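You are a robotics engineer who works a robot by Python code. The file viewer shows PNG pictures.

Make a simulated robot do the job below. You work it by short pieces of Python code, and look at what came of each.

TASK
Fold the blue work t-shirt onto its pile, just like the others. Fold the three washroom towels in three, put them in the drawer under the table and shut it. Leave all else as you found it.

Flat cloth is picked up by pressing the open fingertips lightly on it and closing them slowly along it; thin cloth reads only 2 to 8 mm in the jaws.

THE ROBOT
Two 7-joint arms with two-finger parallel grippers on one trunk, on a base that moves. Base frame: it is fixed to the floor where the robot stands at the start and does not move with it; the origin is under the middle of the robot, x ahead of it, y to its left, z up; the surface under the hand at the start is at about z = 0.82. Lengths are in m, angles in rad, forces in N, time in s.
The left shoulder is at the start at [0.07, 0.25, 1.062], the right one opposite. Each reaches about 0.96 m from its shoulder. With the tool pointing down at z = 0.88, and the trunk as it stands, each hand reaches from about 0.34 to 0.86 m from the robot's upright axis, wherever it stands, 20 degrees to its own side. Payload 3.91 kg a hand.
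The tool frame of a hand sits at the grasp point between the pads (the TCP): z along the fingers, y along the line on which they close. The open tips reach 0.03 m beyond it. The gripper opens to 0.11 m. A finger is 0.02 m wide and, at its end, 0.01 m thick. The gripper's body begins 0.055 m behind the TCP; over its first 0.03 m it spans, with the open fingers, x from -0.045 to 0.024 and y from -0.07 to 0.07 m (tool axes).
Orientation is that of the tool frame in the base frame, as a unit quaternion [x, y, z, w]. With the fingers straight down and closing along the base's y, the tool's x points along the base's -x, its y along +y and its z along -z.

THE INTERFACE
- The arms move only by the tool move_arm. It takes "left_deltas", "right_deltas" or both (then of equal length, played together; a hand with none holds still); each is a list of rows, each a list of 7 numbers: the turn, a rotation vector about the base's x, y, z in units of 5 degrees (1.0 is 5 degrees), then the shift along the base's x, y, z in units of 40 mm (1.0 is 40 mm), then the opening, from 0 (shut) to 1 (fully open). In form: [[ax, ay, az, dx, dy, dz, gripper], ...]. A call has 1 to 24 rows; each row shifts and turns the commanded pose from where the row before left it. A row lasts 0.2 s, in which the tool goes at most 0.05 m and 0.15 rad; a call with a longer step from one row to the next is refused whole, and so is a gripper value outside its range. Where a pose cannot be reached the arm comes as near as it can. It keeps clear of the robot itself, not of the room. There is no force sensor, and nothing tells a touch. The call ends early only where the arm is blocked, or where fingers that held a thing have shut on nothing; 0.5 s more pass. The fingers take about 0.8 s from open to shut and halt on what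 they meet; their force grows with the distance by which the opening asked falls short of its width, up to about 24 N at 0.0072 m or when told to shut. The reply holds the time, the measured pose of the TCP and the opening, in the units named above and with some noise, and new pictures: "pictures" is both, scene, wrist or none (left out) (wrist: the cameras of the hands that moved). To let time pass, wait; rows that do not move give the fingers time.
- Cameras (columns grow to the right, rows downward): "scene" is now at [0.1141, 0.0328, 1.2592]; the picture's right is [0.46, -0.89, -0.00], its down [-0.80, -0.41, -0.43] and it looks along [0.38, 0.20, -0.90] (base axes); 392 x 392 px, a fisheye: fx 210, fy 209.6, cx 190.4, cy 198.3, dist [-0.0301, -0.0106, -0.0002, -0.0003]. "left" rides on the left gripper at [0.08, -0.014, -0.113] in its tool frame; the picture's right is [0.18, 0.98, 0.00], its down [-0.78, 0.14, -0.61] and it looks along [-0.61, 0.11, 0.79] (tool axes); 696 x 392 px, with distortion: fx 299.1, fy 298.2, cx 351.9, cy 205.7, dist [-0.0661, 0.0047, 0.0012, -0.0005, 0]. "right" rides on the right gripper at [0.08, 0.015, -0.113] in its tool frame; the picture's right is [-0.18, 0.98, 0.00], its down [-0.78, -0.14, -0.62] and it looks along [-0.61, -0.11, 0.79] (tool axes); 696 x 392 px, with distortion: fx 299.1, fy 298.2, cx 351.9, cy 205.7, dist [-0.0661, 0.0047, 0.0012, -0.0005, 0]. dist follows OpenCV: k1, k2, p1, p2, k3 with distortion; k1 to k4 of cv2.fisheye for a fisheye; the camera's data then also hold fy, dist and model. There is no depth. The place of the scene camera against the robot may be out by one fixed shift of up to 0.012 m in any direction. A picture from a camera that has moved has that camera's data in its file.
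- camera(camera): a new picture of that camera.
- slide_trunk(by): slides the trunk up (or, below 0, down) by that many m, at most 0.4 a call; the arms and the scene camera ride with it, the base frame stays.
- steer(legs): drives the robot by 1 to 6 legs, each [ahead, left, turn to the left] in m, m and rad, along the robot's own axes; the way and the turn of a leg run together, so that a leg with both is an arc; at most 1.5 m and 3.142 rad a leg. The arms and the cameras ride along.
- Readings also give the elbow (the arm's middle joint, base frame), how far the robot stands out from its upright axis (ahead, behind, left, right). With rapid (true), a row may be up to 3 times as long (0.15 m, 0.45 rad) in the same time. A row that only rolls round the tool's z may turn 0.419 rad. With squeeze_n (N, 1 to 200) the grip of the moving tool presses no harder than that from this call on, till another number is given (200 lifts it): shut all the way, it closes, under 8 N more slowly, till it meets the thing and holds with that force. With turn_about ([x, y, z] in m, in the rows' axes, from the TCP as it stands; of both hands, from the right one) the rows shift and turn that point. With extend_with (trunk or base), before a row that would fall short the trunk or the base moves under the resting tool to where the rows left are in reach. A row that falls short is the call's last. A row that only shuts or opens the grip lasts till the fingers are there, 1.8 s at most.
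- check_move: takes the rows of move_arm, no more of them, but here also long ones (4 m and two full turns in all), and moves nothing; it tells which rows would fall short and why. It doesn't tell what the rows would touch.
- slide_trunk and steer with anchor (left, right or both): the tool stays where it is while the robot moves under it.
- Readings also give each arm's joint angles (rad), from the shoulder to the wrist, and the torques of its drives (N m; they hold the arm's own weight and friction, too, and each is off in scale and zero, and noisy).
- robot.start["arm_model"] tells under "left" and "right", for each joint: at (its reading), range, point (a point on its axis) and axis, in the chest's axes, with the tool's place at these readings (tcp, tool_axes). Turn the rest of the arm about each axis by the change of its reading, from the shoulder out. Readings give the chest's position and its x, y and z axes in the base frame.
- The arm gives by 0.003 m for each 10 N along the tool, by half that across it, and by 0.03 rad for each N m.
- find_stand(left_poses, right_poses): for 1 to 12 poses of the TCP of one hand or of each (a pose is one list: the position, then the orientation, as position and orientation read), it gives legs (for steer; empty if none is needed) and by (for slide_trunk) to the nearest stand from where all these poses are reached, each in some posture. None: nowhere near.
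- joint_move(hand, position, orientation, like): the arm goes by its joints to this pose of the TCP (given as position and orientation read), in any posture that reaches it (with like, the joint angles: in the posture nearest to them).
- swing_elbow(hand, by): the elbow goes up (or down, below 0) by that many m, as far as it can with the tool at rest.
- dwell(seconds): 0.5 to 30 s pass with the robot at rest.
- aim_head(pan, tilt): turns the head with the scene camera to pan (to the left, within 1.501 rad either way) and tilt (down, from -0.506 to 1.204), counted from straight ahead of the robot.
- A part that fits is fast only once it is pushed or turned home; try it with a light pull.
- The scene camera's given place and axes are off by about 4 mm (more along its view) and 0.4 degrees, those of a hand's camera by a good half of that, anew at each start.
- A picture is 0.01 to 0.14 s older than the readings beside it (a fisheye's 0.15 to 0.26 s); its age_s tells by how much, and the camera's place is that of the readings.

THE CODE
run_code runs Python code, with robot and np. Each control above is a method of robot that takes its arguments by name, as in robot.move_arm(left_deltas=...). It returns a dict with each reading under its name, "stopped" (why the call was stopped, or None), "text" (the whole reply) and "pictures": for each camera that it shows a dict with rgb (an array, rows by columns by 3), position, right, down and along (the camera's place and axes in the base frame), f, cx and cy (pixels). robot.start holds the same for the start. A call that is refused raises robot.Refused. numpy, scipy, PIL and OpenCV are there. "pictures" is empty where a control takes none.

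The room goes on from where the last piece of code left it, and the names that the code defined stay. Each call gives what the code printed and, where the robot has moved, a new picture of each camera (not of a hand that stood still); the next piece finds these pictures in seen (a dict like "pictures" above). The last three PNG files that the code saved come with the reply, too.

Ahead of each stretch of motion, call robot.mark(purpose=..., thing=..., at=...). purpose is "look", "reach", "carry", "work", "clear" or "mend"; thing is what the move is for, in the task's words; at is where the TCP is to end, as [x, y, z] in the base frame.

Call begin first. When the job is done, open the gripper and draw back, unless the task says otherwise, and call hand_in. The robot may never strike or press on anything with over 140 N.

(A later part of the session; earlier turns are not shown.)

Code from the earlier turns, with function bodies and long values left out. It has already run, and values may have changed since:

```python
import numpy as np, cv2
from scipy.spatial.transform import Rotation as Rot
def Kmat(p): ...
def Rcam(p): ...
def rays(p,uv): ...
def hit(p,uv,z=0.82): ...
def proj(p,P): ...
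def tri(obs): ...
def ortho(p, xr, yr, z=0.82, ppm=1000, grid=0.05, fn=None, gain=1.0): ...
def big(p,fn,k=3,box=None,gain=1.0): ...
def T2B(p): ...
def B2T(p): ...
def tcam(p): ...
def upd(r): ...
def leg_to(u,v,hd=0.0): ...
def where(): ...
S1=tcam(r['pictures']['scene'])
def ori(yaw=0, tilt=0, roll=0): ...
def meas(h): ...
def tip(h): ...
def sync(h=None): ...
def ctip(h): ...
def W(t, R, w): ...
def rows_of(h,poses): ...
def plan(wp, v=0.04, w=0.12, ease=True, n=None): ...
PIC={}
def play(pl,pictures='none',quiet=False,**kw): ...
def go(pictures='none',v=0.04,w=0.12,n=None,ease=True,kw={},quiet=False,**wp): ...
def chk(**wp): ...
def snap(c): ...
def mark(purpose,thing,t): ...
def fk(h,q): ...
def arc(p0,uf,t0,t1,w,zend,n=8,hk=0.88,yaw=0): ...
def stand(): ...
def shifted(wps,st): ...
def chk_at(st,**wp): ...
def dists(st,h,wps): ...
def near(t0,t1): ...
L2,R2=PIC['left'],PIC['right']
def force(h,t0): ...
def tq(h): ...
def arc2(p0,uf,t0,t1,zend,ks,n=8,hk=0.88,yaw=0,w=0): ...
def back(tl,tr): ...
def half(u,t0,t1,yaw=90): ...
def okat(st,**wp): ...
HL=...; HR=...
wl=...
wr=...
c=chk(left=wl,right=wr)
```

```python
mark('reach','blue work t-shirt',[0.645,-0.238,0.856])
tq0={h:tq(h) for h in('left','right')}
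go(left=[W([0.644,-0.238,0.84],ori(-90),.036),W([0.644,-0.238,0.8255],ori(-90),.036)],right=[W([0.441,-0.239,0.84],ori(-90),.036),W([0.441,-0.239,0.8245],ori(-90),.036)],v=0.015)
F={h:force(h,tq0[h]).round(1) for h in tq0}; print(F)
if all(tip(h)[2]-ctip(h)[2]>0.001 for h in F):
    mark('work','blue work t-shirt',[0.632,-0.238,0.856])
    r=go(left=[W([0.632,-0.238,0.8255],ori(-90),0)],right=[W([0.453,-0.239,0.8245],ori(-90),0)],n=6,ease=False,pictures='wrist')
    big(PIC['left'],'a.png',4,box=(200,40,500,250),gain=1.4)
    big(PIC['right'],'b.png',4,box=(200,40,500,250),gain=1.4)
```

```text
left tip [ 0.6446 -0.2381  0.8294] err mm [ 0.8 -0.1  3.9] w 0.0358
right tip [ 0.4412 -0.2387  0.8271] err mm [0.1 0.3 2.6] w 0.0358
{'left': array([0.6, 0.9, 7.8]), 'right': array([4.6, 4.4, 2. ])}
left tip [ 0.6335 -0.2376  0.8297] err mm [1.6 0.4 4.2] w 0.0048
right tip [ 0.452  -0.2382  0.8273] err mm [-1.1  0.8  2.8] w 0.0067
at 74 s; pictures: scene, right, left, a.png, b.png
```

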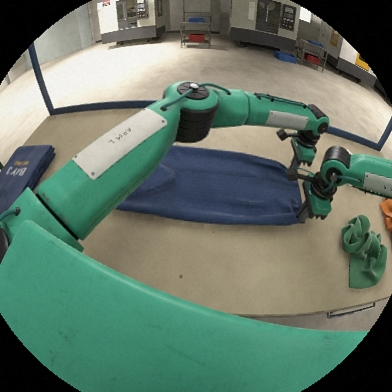

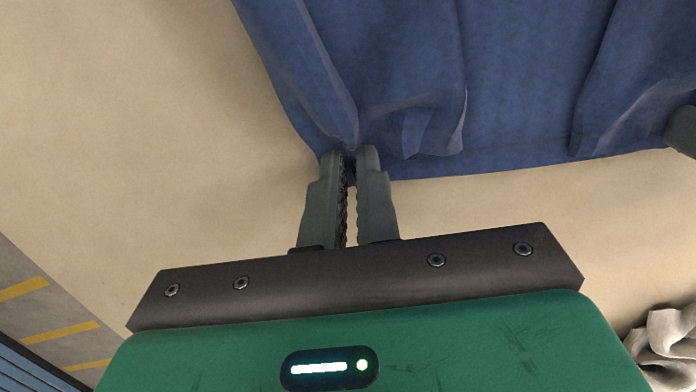

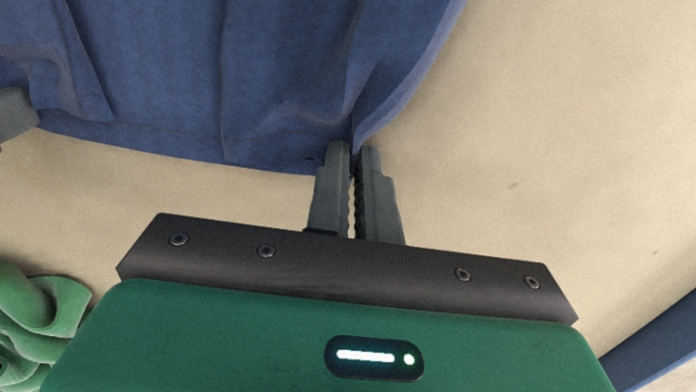

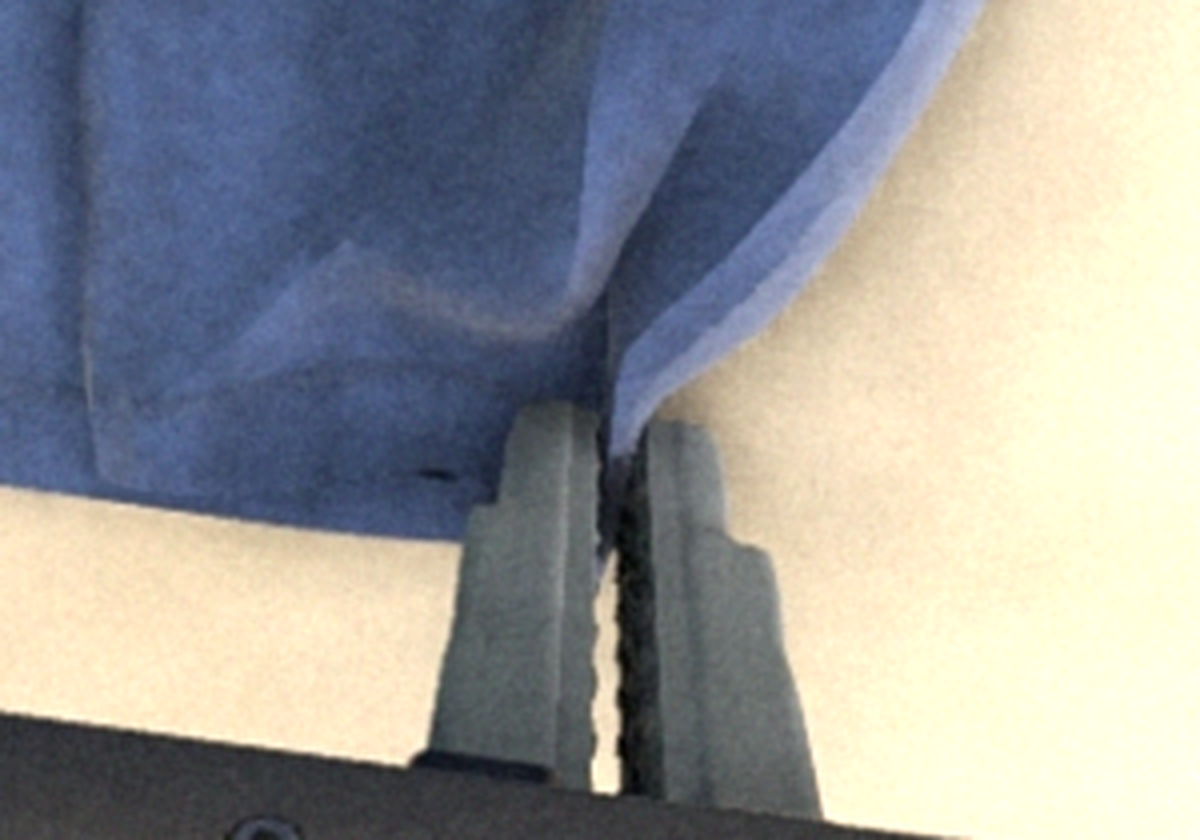

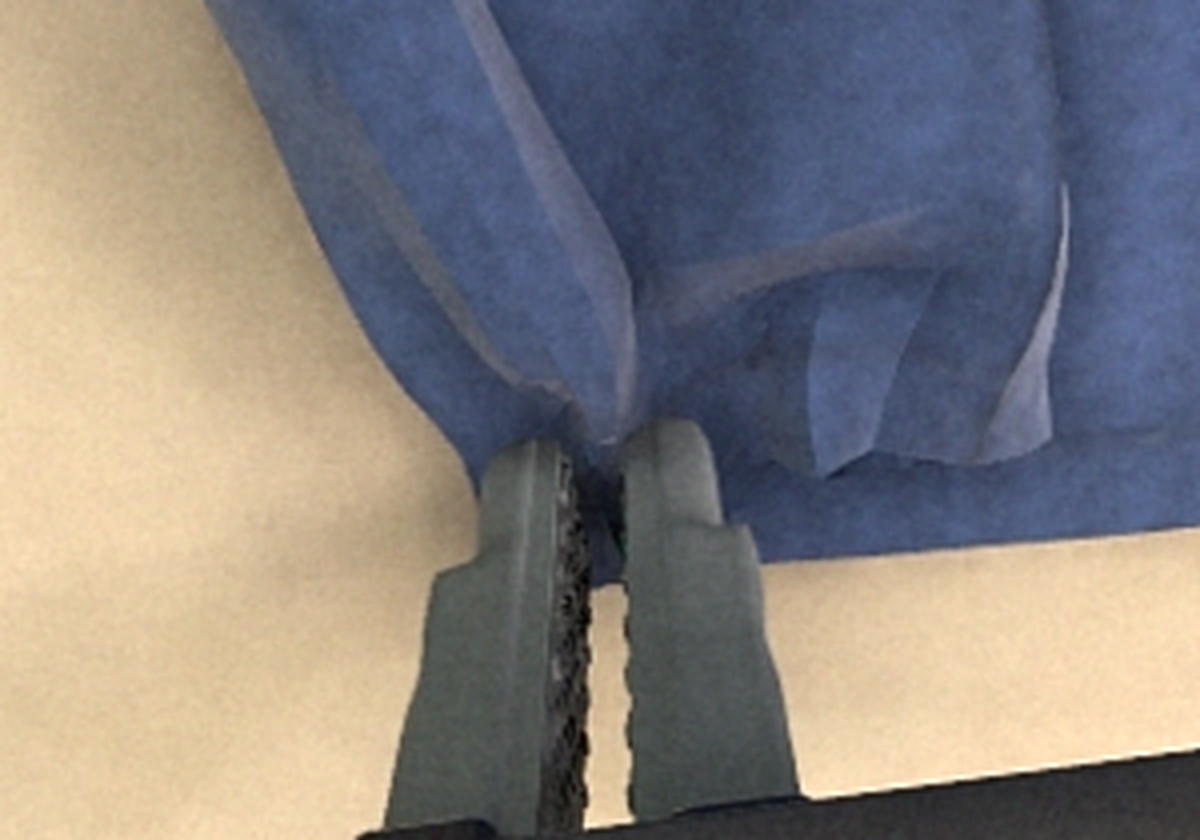

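```python
def hp(u,pts): return [W([u,v,z],ori(-90,t),0) for v,z,t in pts]
up=[(-0.215,0.875,2),(-0.08,1.01,10),(0.075,1.125,20)]
wl=hp(0.636,up); wr=hp(0.452,up)
c=chk(left=wl,right=wr)
if 'every row' in c['text']:
    mark('work','blue work t-shirt',[0.636,0.085,1.15])
    r=go(left=wl,right=wr,v=0.032,pictures='both'); where()
    big(PIC['scene'],'a.png',4,box=(40,20,352,280),gain=1.2)
```

```text
every row is in reach
left tip [0.6367 0.075  1.1247] err mm [ 0.8  0.  -0.3] w 0.0045
right tip [0.4514 0.0754 1.1239] err mm [-0.4  0.4 -1.1] w 0.0029
base T [0.    0.048] -0.213 chest z 1.1014 t 78.1
left [0.6368 0.0853 1.1529] w 0.0045 z [-0.   -0.34 -0.94] y [ 1.  0. -0.] q [ 1.95  0.71 -1.51  1.55  2.01 -1.56 -0.44] elb [0.46 0.46 1.22]
right [0.4516 0.0856 1.1521] w 0.0029 z [-0.   -0.34 -0.94] y [ 1. -0. -0.] q [ 2.33 -0.15 -1.76  1.42 -0.89  1.76 -0.34] elb [ 0.31 -0.19  1.37]
at 79 s; pictures: scene, right, left, a.png
```

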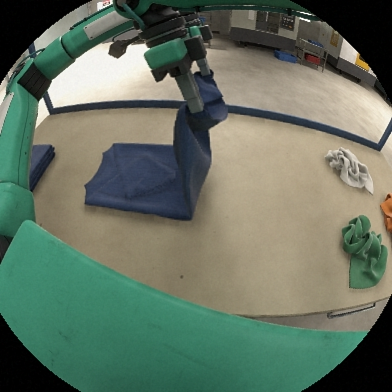

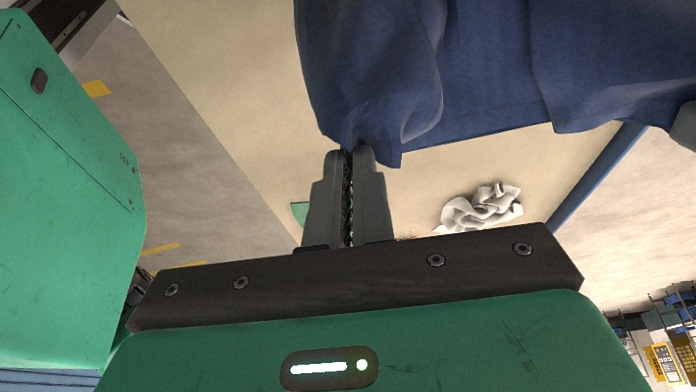

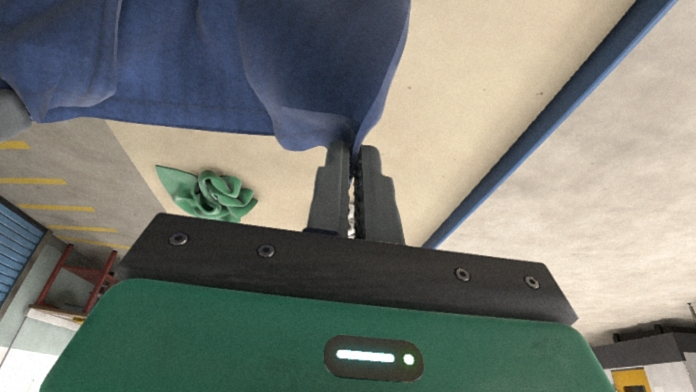

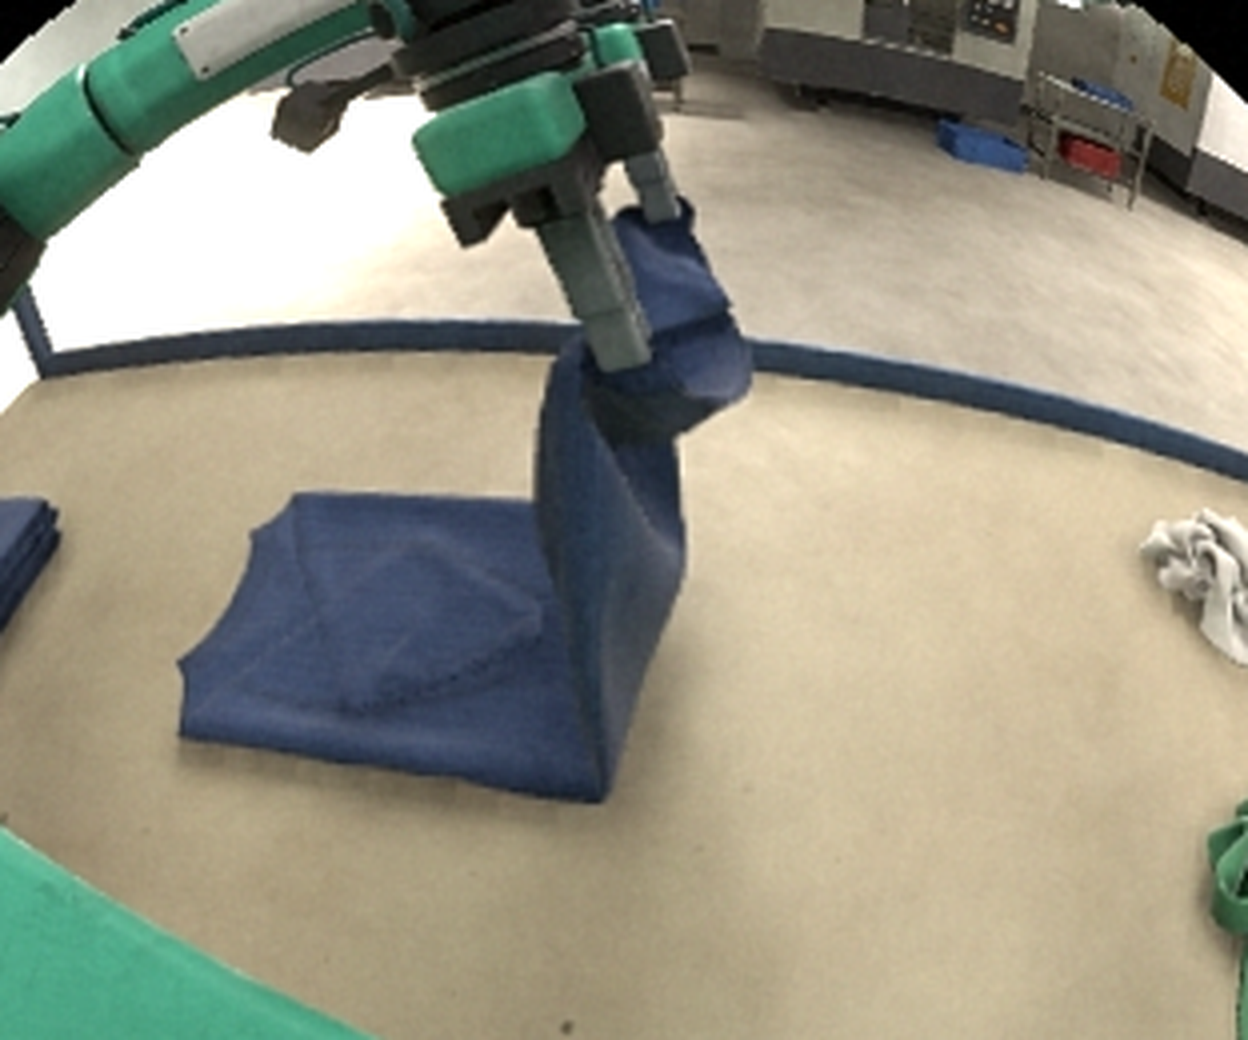

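```python
mark('work','blue work t-shirt',[0.636,0.085,1.15])
r=upd(robot.steer(legs=[leg_to(-0.005,0.35,-0.213)],anchor='both')); where(); sync()
dn=[(0.16,1.075,28),(0.27,0.97,38),(0.345,0.895,45)]
wl=hp(0.642,dn); wr=hp(0.452,dn)
c=chk(left=wl,right=wr)
if 'every row' in c['text']:
    mark('work','blue work t-shirt',[0.64,0.366,0.916])
    r=go(left=wl,right=wr,v=0.03,pictures='both'); where()
    ortho(PIC['scene'],(0.3,0.8),(0.0,0.6),z=0.832,ppm=1800,fn='c.png',gain=1.5)
```

```text
base T [-0.011  0.35 ] -0.208 chest z 1.1022 t 85.4
left [0.6368 0.0872 1.1518] w 0.0045 z [-0.   -0.34 -0.94] y [ 1.  0. -0.] q [ 1.92 -0.03 -1.52  0.89  1.95 -1.49 -0.39] elb [0.47 0.48 1.24]
right [0.4519 0.0875 1.1524] w 0.0029 z [-0.   -0.34 -0.94] y [ 1. -0. -0.] q [ 2.36  0.52 -1.93  1.83 -1.11  1.78 -0.63] elb [ 0.22 -0.14  1.35]
every row is in reach
left tip [0.6416 0.3474 0.895 ] err mm [-0.4  2.4 -0. ] w 0.0045
right tip [0.452  0.347  0.8951] err mm [-0.   2.1 -0. ] w 0.0029
base T [-0.011  0.35 ] -0.208 chest z 1.1018 t 89.5
left [0.6416 0.3686 0.9162] w 0.0045 z [ 0.   -0.71 -0.71] y [ 1. -0.  0.] q [ 1.4   0.87 -1.46  1.72  1.92 -0.91 -0.68] elb [0.44 0.81 1.06]
right [0.452  0.3683 0.9162] w 0.0029 z [ 0.   -0.71 -0.7 ] y [ 1.  0. -0.] q [ 1.96 -0.39 -2.05  1.46 -1.2   1.82 -0.15] elb [0.38 0.19 1.23]
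at 90 s; pictures: scene, right, left, c.png
```

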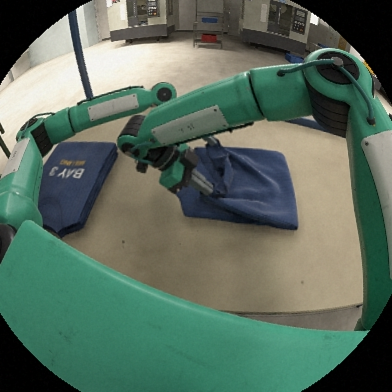

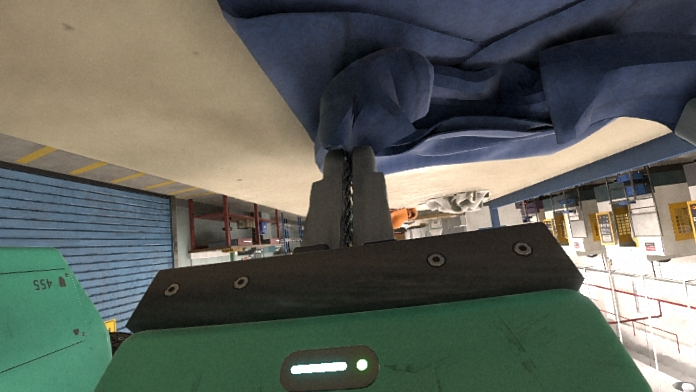

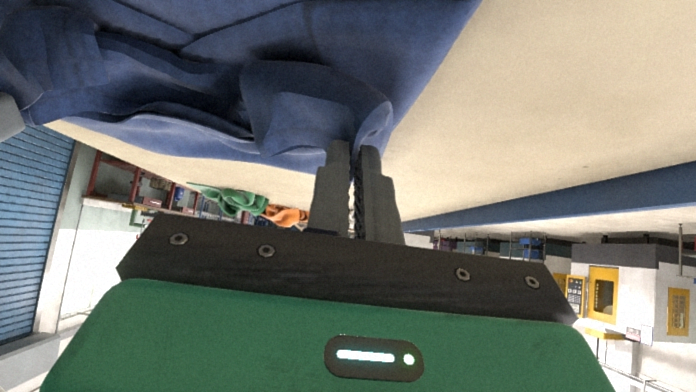

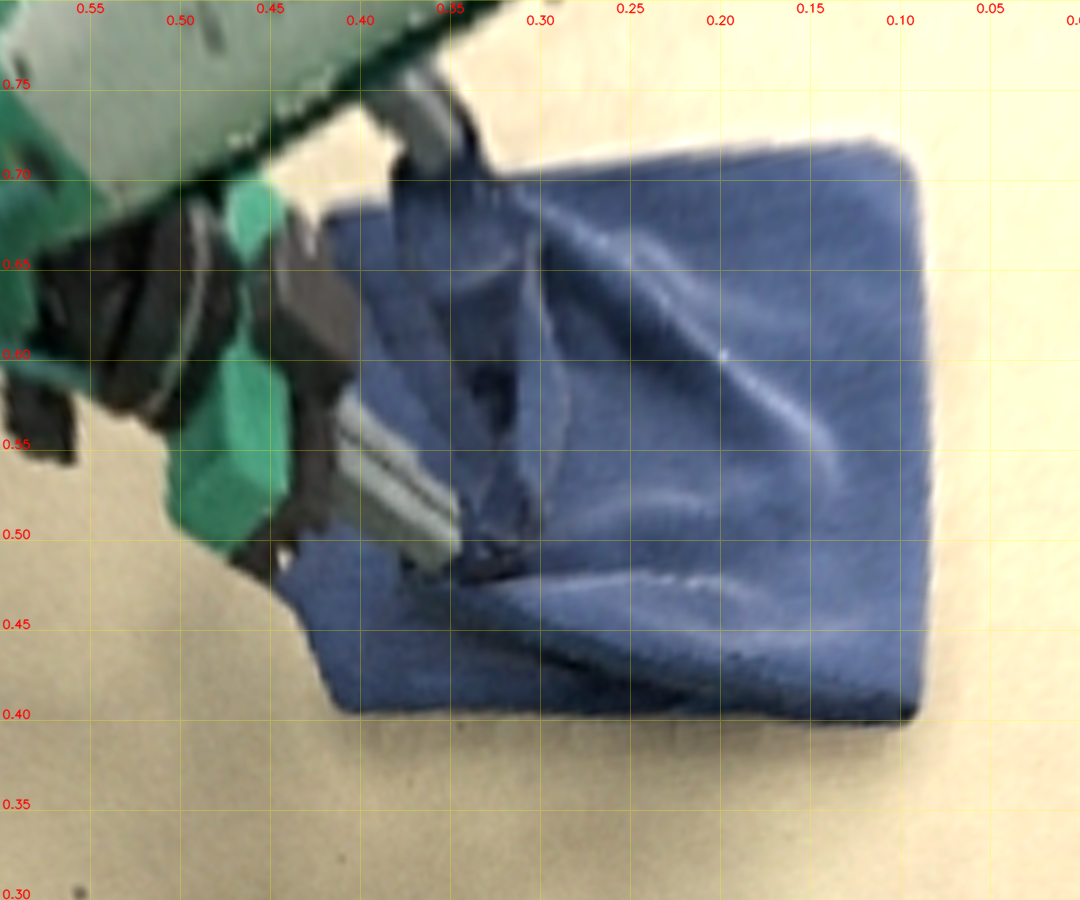

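```python
wl=[W([0.664,0.366,0.868],ori(-90,45),0)]; wr=[W([0.432,0.366,0.868],ori(-90,36),0)]
c=chk(left=wl,right=wr)
if 'every row' in c['text']:
    mark('work','blue work t-shirt',[0.664,0.387,0.89])
    r=go(left=wl,right=wr,n=3,pictures='both')
    ortho(PIC['scene'],(0.3,0.8),(0.0,0.6),z=0.836,ppm=1800,fn='c.png',gain=1.5)
    big(PIC['left'],'a.png',2,box=(0,0,600,260),gain=1.6)
    big(PIC['right'],'b.png',2,box=(100,0,696,260),gain=1.8)
```

```text
every row is in reach
left tip [0.6642 0.3681 0.8678] err mm [ 0.2  2.1 -0.2] w 0.0043
right tip [0.4326 0.3687 0.8682] err mm [0.5 2.6 0.2] w 0.0029
at 95 s; pictures: scene, right, left, c.png, a.png, b.png
```

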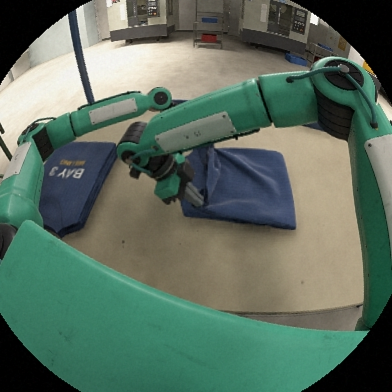

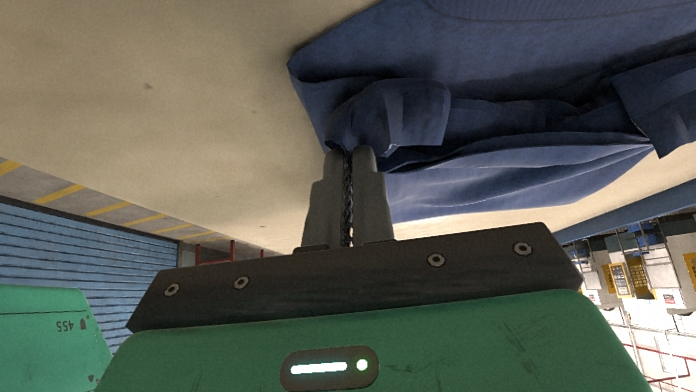

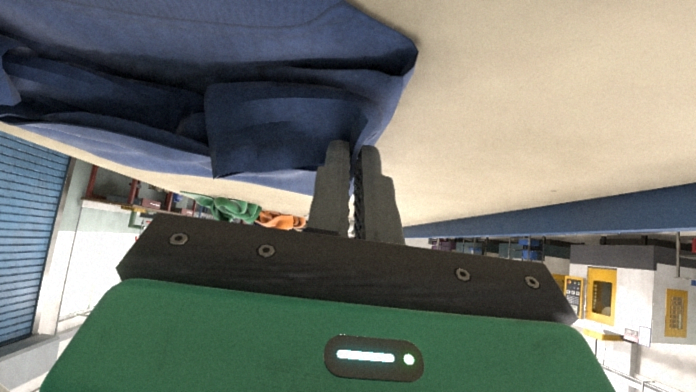

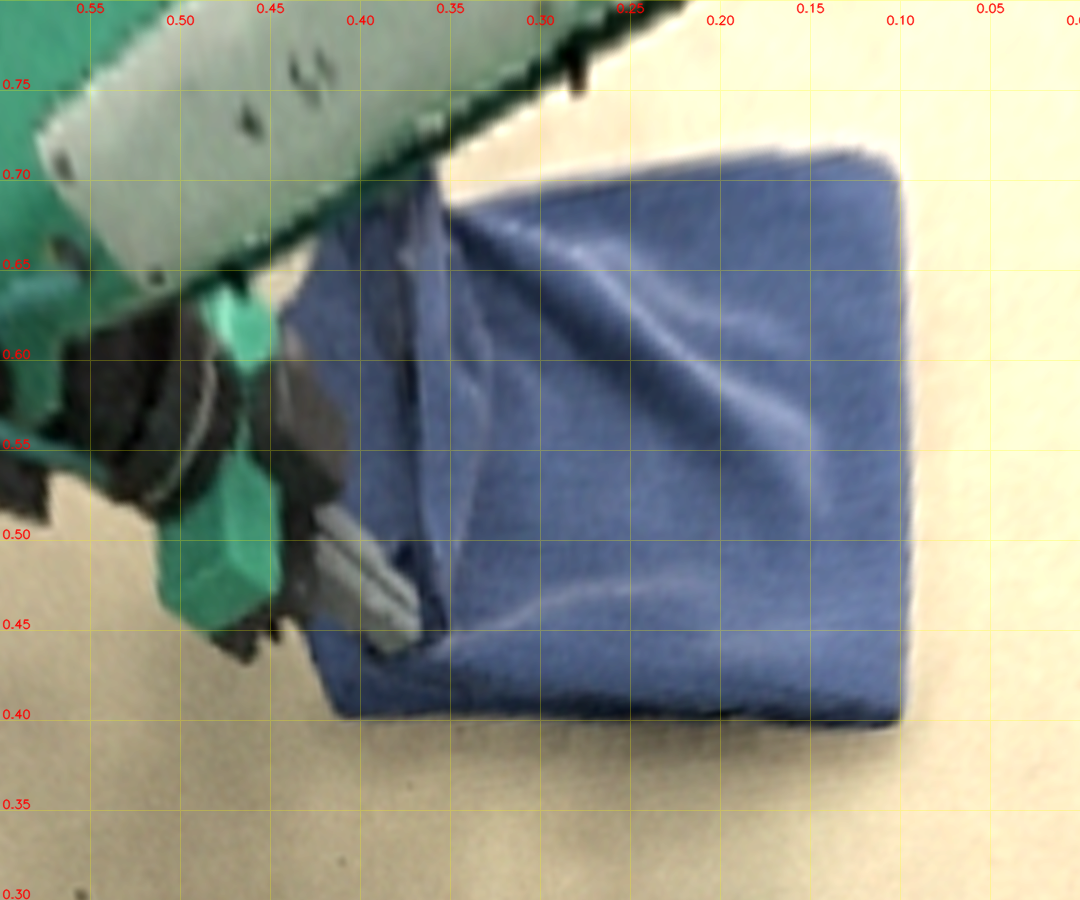

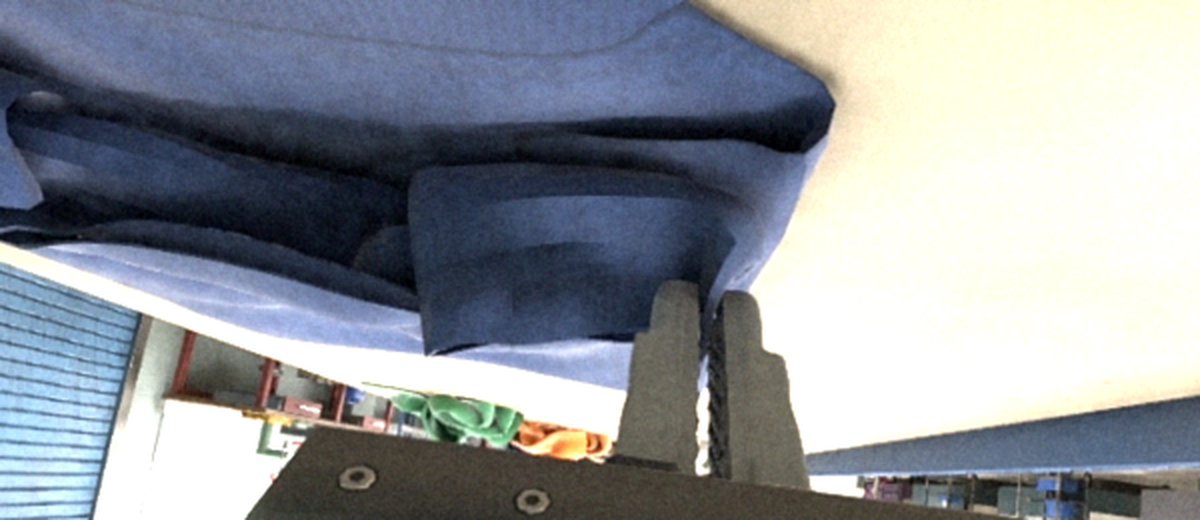

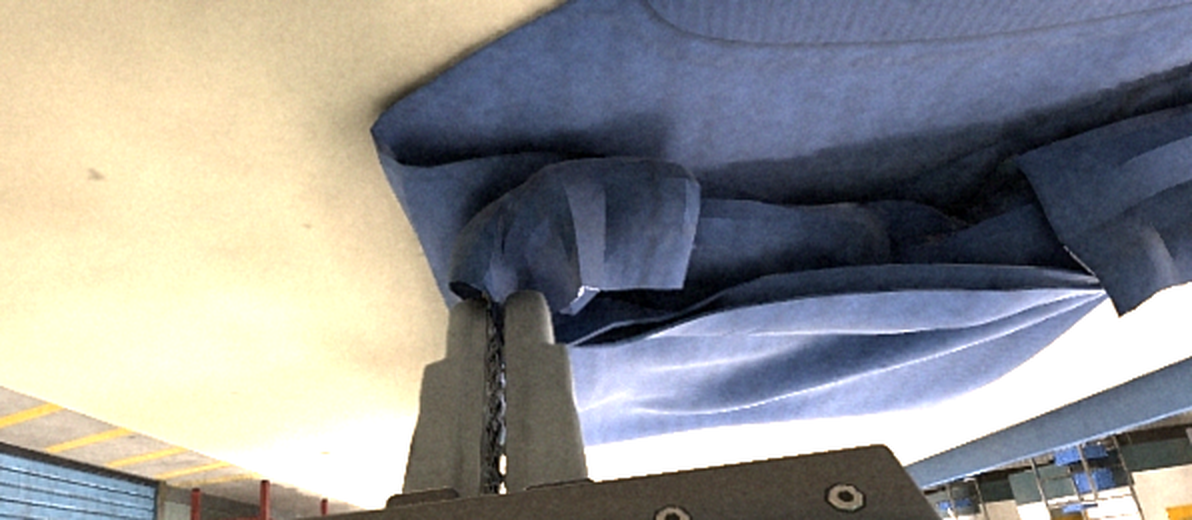

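```python
mark('clear','blue work t-shirt',[0.66,0.39,0.895])
go(left=[W([0.66,0.368,0.872],ori(-90,44),0.045)],right=[W([0.436,0.368,0.872],ori(-90,35),0.045)],n=2,quiet=True)
pts=[(0.355,0.90,32,.055),(0.305,0.895,18,.06),(0.30,0.862,12,.06),(0.35,0.849,8,.06),(0.43,0.842,2,.06),(0.45,0.90,0,.06),(0.43,0.97,0,.06)]
wl=[W([0.64,v,z],ori(-90,t),w) for v,z,t,w in pts]; wr=[W([0.458,v,z],ori(-90,t),w) for v,z,t,w in pts]
c=chk(left=wl,right=wr)
if 'every row' in c['text']:
    mark('work','blue work t-shirt',[0.64,0.43,0.872])
    r=go(left=wl,right=wr,v=0.028,pictures='both'); where()
    ortho(PIC['scene'],(0.3,0.8),(0.0,0.6),z=0.838,ppm=1800,fn='c.png',gain=1.5)
    ortho(PIC['left'],(0.35,0.75),(0.15,0.55),z=0.838,ppm=2000,grid=0.02,fn='a.png',gain=1.4)
    ortho(PIC['right'],(0.35,0.75),(0.15,0.55),z=0.838,ppm=2000,grid=0.02,fn='b.png',gain=1.4)
```

```text
every row is in reach
left tip [0.6403 0.4324 0.97  ] err mm [0.2 2.3 0. ] w 0.0594
right tip [0.4583 0.4325 0.9703] err mm [0.2 2.5 0.3] w 0.0596
base T [-0.011  0.35 ] -0.208 chest z 1.1011 t 100.2
left [0.6402 0.4323 1.    ] w 0.0594 z [ 0.  0. -1.] y [ 1. -0.  0.] q [ 1.83  0.71 -1.7   1.65  1.77 -1.59 -0.43] elb [0.46 0.76 1.18]
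right [0.4582 0.4325 1.0003] w 0.0596 z [ 0. -0. -1.] y [ 1. -0.  0.] q [ 1.94 -0.09 -1.69  1.6  -1.21  1.42 -0.14] elb [0.38 0.07 1.24]
at 100 s; pictures: scene, right, left, c.png, a.png, b.png
```

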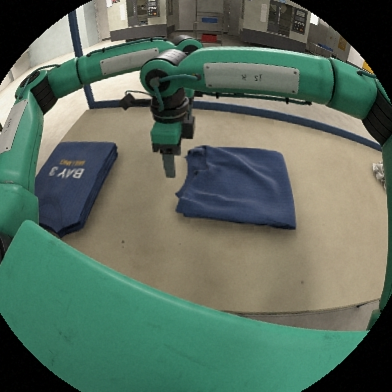

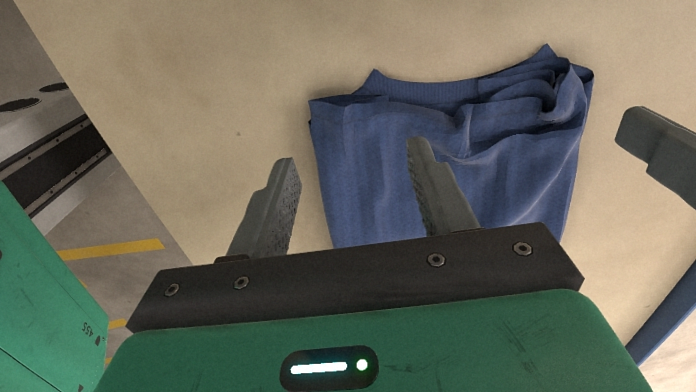

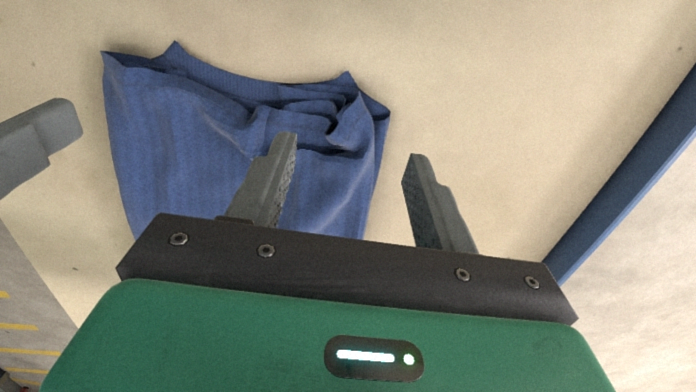

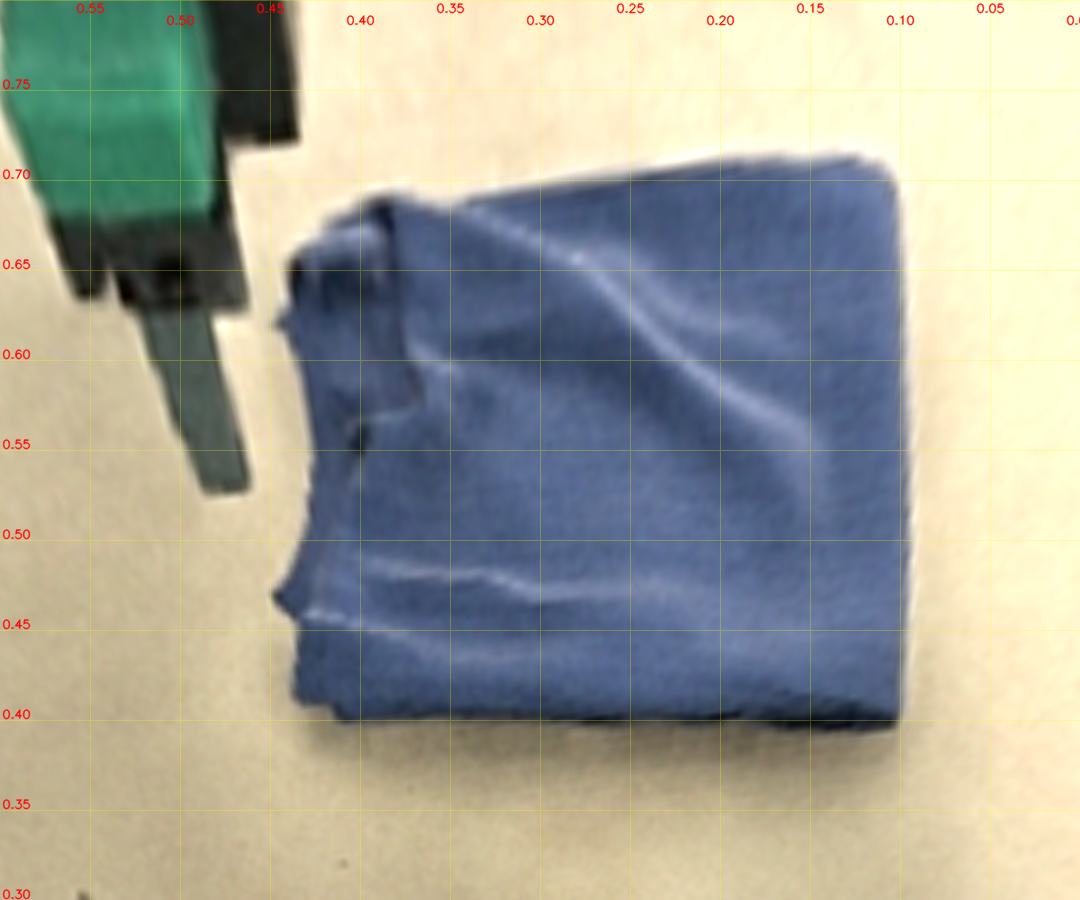

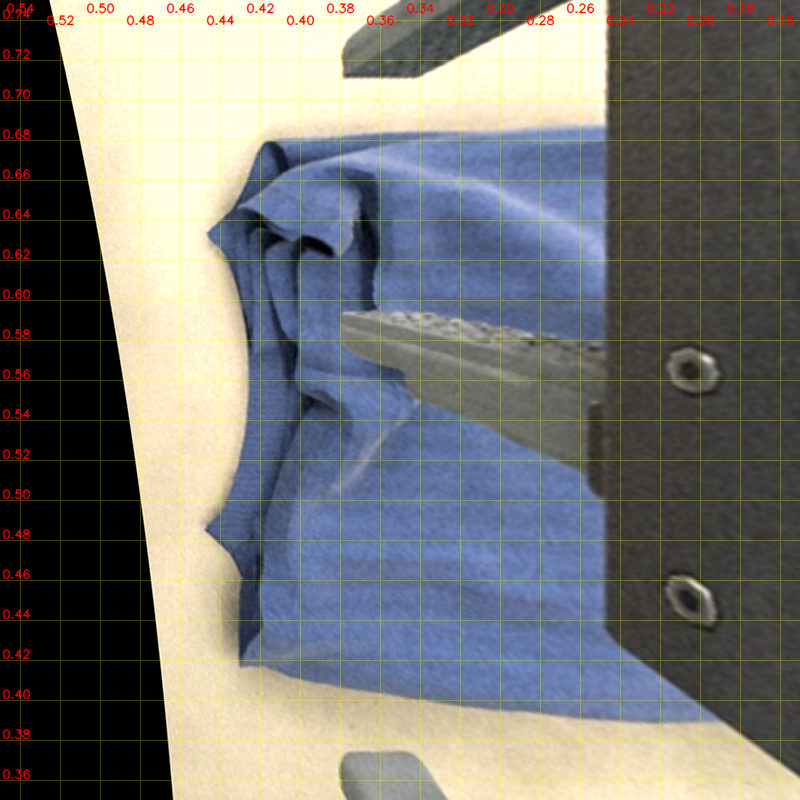

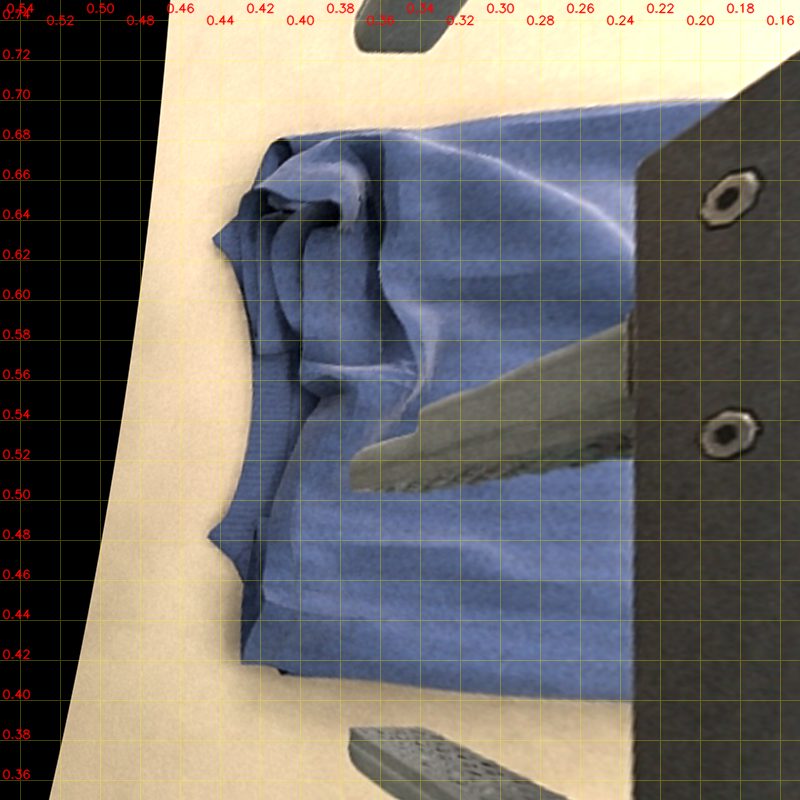

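```python
big(PIC['left'],'a.png',7,box=(220,50,410,190),gain=1.6)
big(PIC['right'],'b.png',7,box=(430,30,620,170),gain=1.6)
```

```text
at 100 s; pictures: a.png, b.png
```

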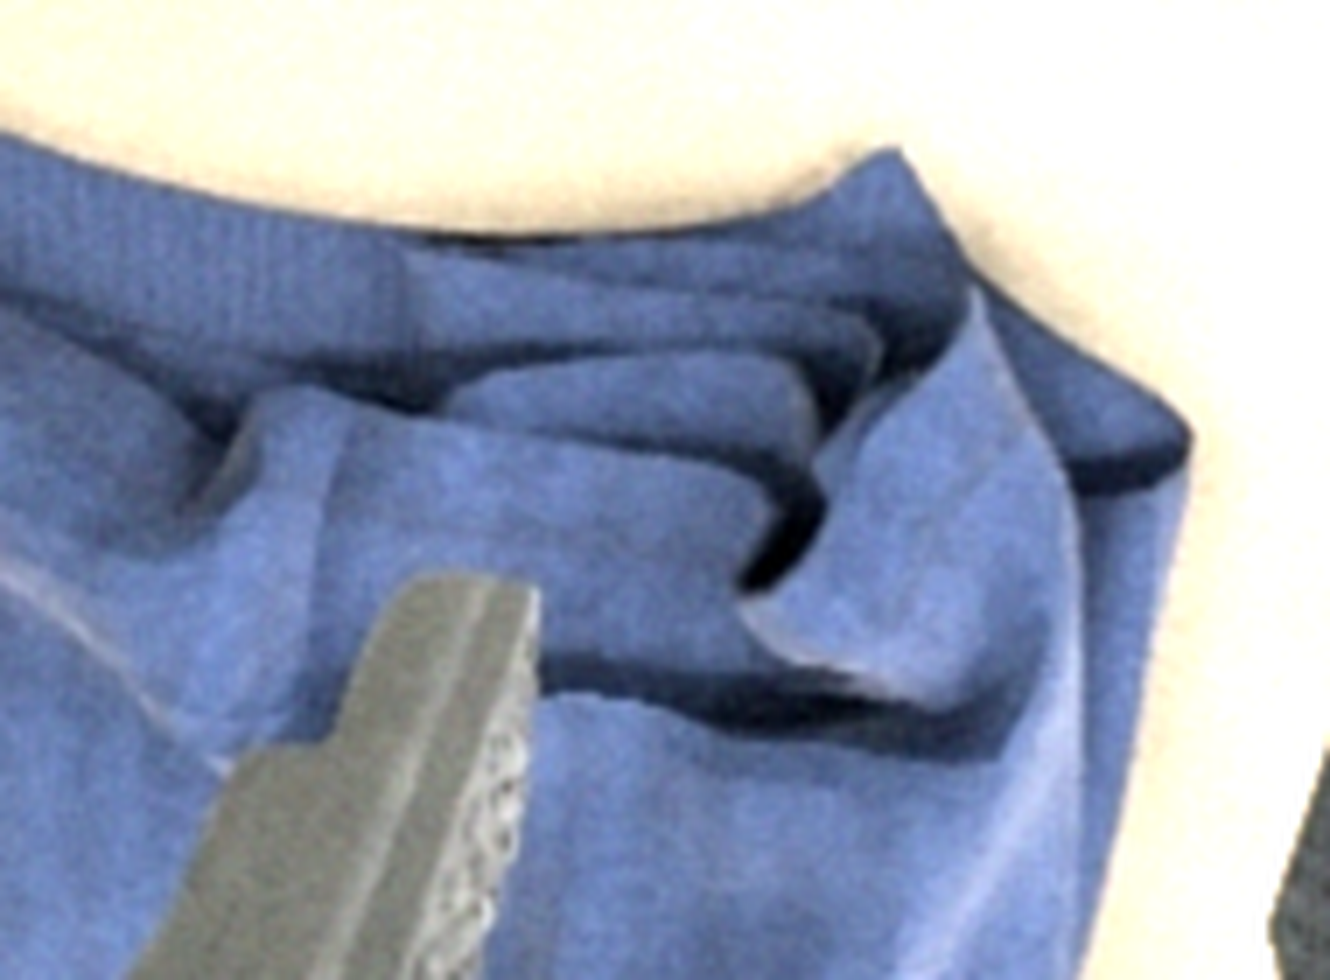

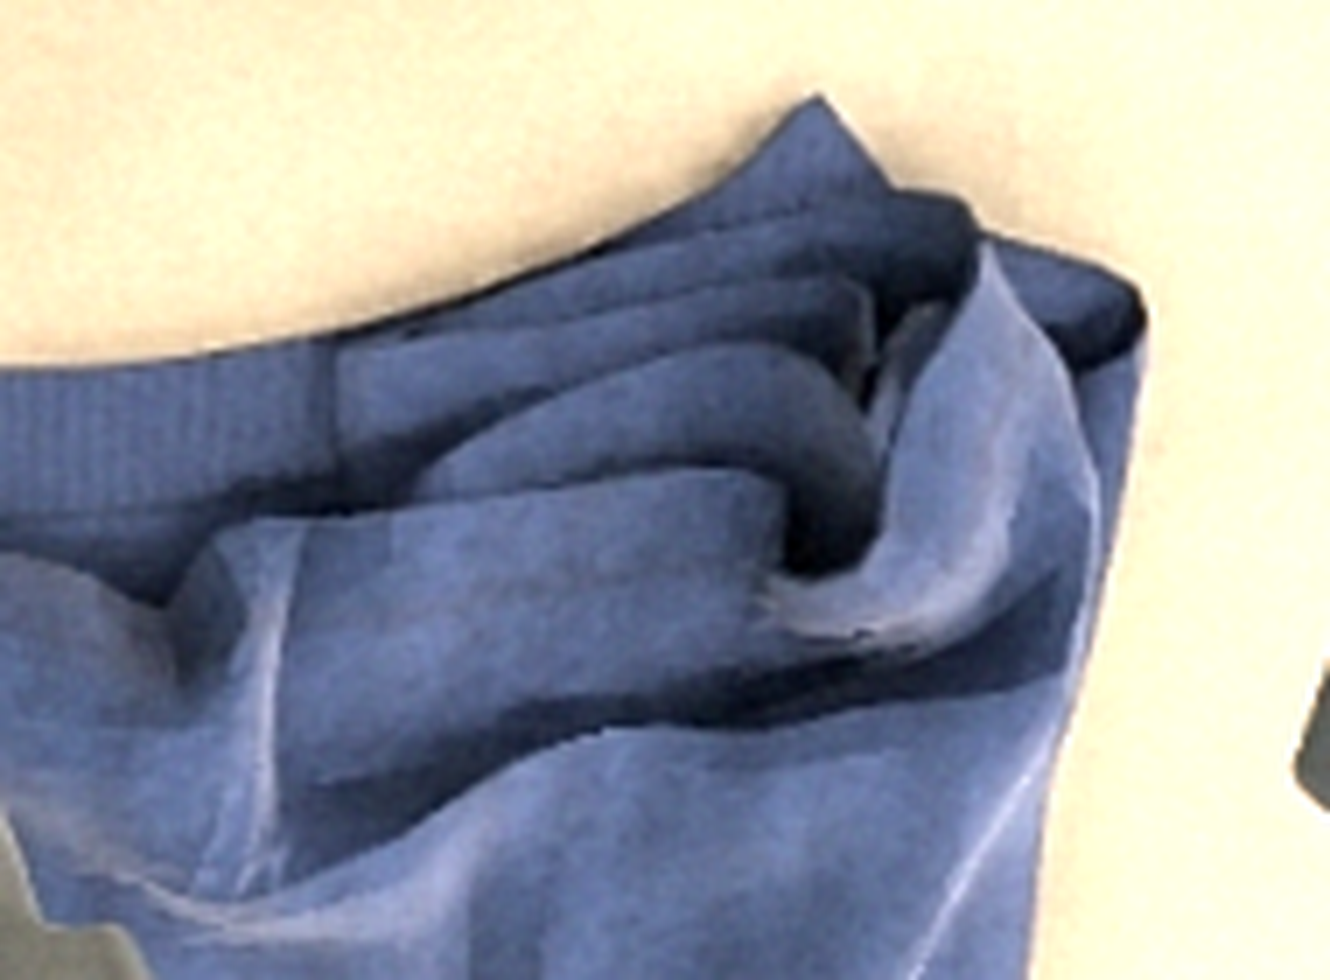

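```python
print('left leg foot',hit(S1,(290/3,745/3),0.0).round(2),'right leg foot',hit(S1,(998/3,958/3),0.0).round(2),'green table leg',hit(S1,(76/3,617/3),0.0).round(2))
print('left leg foot (wrist)',hit(L2,(560,82),0.0).round(2))
def bori(side,yaw,flip,gam):
    s=1 if side=='left' else -1
    return Rot.from_euler('z',yaw,degrees=True)*Rot.from_euler('x',flip,degrees=True)*Rot.from_euler('y',-s*gam,degrees=True)*ori(-90)
def bw(c,half,yaw,flip,gam,w=0):
    e1=Rot.from_euler('z',yaw,degrees=True).apply([1,0,0]); c=np.array(c,float)
    return W(c-half*e1,bori('left',yaw,flip,gam),w),W(c+half*e1,bori('right',yaw,flip,gam),w)
def pair(L): 
    x=[bw(*a) for a in L]; return dict(left=[a[0] for a in x],right=[a[1] for a in x])
print(np.round(bori('left',0,0,10).as_matrix().T,2),np.round(bori('left',-90,180,120).as_matrix().T,2))
pick=[([0.545,0.385,0.90],.135,0,0,10,.05),([0.545,0.385,0.825],.135,0,0,10,.05),([0.545,0.385,0.825],.11,0,0,10),([0.545,0.36,0.90],.11,0,15,15),([0.545,0.33,1.05],.11,-10,35,30),([0.55,0.33,1.2],.11,-45,70,60),([0.55,0.35,1.24],.11,-80,90,90)]
for st in[(0,0.35,0.1,1.1),(0,0.35,0.25,1.1),(0,0.3,0.25,1.2),(0,0.35,0.1,1.2)]:
    print(st,okat(st,**pair(pick))[:500])
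```

```text
left leg foot [[0.24 0.99 0.  ]] right leg foot [[ 0.23 -0.94  0.  ]] green table leg [[0.24 2.09 0.  ]]
left leg foot (wrist) [[0.25 0.99 0.  ]]
[[-0.    1.   -0.  ]
 [ 0.98  0.    0.17]
 [ 0.17  0.   -0.98]] [[-1.   -0.    0.  ]
 [-0.    0.5  -0.87]
 [ 0.   -0.87 -0.5 ]]
(0, 0.35, 0.1, 1.1) left hand would fall short: row 1 (row 1: the arm would meet the other arm; short by 0.252 m and 0.279 rad; the last pose is in reach with the trunk moved by -0.05 m; with extend_with the robot looks for a place from which the rows are in reach)
right hand would fall short: row 1 (row 1: the arm would meet the other arm; short by 0.256 m and 0.262 rad; another posture of the arm reaches the last pose; with extend_with the robot looks for a place from which the rows are in reach)
(0, 0.35, 0.25, 1.1) every row is in reach
(0, 0.3, 0.25, 1.2) left hand would fall short: row 6 (row 6: joint 4 at its end (1 is at the shoulder); short by 0.009 m and 0.07 rad; another posture of the arm reaches the last pose; with extend_with the robot looks for a place from which the rows are in reach)
(0, 0.35, 0.1, 1.2) left hand would fall short: row 1, 6, 7 (row 1: the arm would meet the other arm; short by 0.282 m and 0.279 rad; the last pose is in reach with the trunk moved by 0.05 m; with extend_with the robot looks for a place from which the rows are in reach)
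right hand would fall short: row 1 (row 1: the arm would meet the other arm; short by 0.282 m and 0.279 rad; another posture of the arm reaches the last pose; with extend_with the robot looks for a place from which the rows are in reach)
at 100 s; pictures: scene
```

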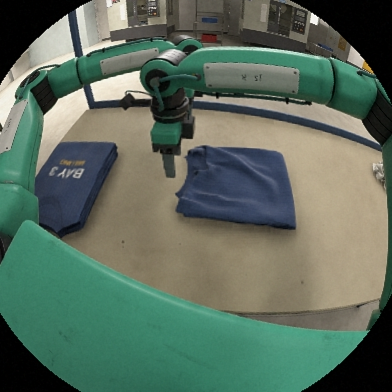

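```python
o=ori(-90)
wl=[W([0.618,0.385,0.90],o,.028),W([0.615,0.378,0.862],o,.028),W([0.622,0.385,0.847],o,.028),W([0.648,0.412,0.842],o,.028),W([0.672,0.445,0.841],o,.028),W([0.66,0.50,0.91],o,.04),W([0.56,0.47,1.0],o,.05)]
wr=[W([0.44,0.37,0.975],o,.06),W([0.43,0.33,0.98],o,.06),W([0.43,0.31,0.98],o,.06),W([0.44,0.28,0.985],o,.06),W([0.45,0.25,0.99],o,.06),W([0.52,0.17,1.0],o,.05),W([0.62,0.12,1.0],o,.05)]
c=chk(left=wl,right=wr)
if 'every row' in c['text']:
    mark('work','blue work t-shirt',[0.672,0.445,0.871])
    r=go(left=wl,right=wr,v=0.028,pictures='both'); where()
    ortho(PIC['scene'],(0.3,0.8),(0.0,0.6),z=0.838,ppm=1800,fn='c.png',gain=1.5)
    ortho(PIC['left'],(0.35,0.75),(0.15,0.55),z=0.838,ppm=2000,grid=0.02,fn='a.png',gain=1.4)
```

```text
every row is in reach
left tip [0.5603 0.4723 1.0002] err mm [0.4 2.2 0.2] w 0.0504
right tip [0.6206 0.1217 1.0003] err mm [0.7 1.7 0.3] w 0.0496
base T [-0.011  0.35 ] -0.208 chest z 1.1013 t 104.5
left [0.5604 0.4722 1.0302] w 0.0504 z [-0.  0. -1.] y [ 1. -0. -0.] q [ 1.92  0.87 -1.68  1.92  1.83 -1.64 -0.31] elb [0.42 0.82 1.19]
right [0.6207 0.1217 1.0303] w 0.0496 z [-0.  0. -1.] y [ 1. -0. -0.] q [ 1.89  0.4  -1.76  1.38 -1.27  1.57 -0.83] elb [ 0.33 -0.11  1.22]
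at 104 s; pictures: scene, right, left, c.png, a.png
```

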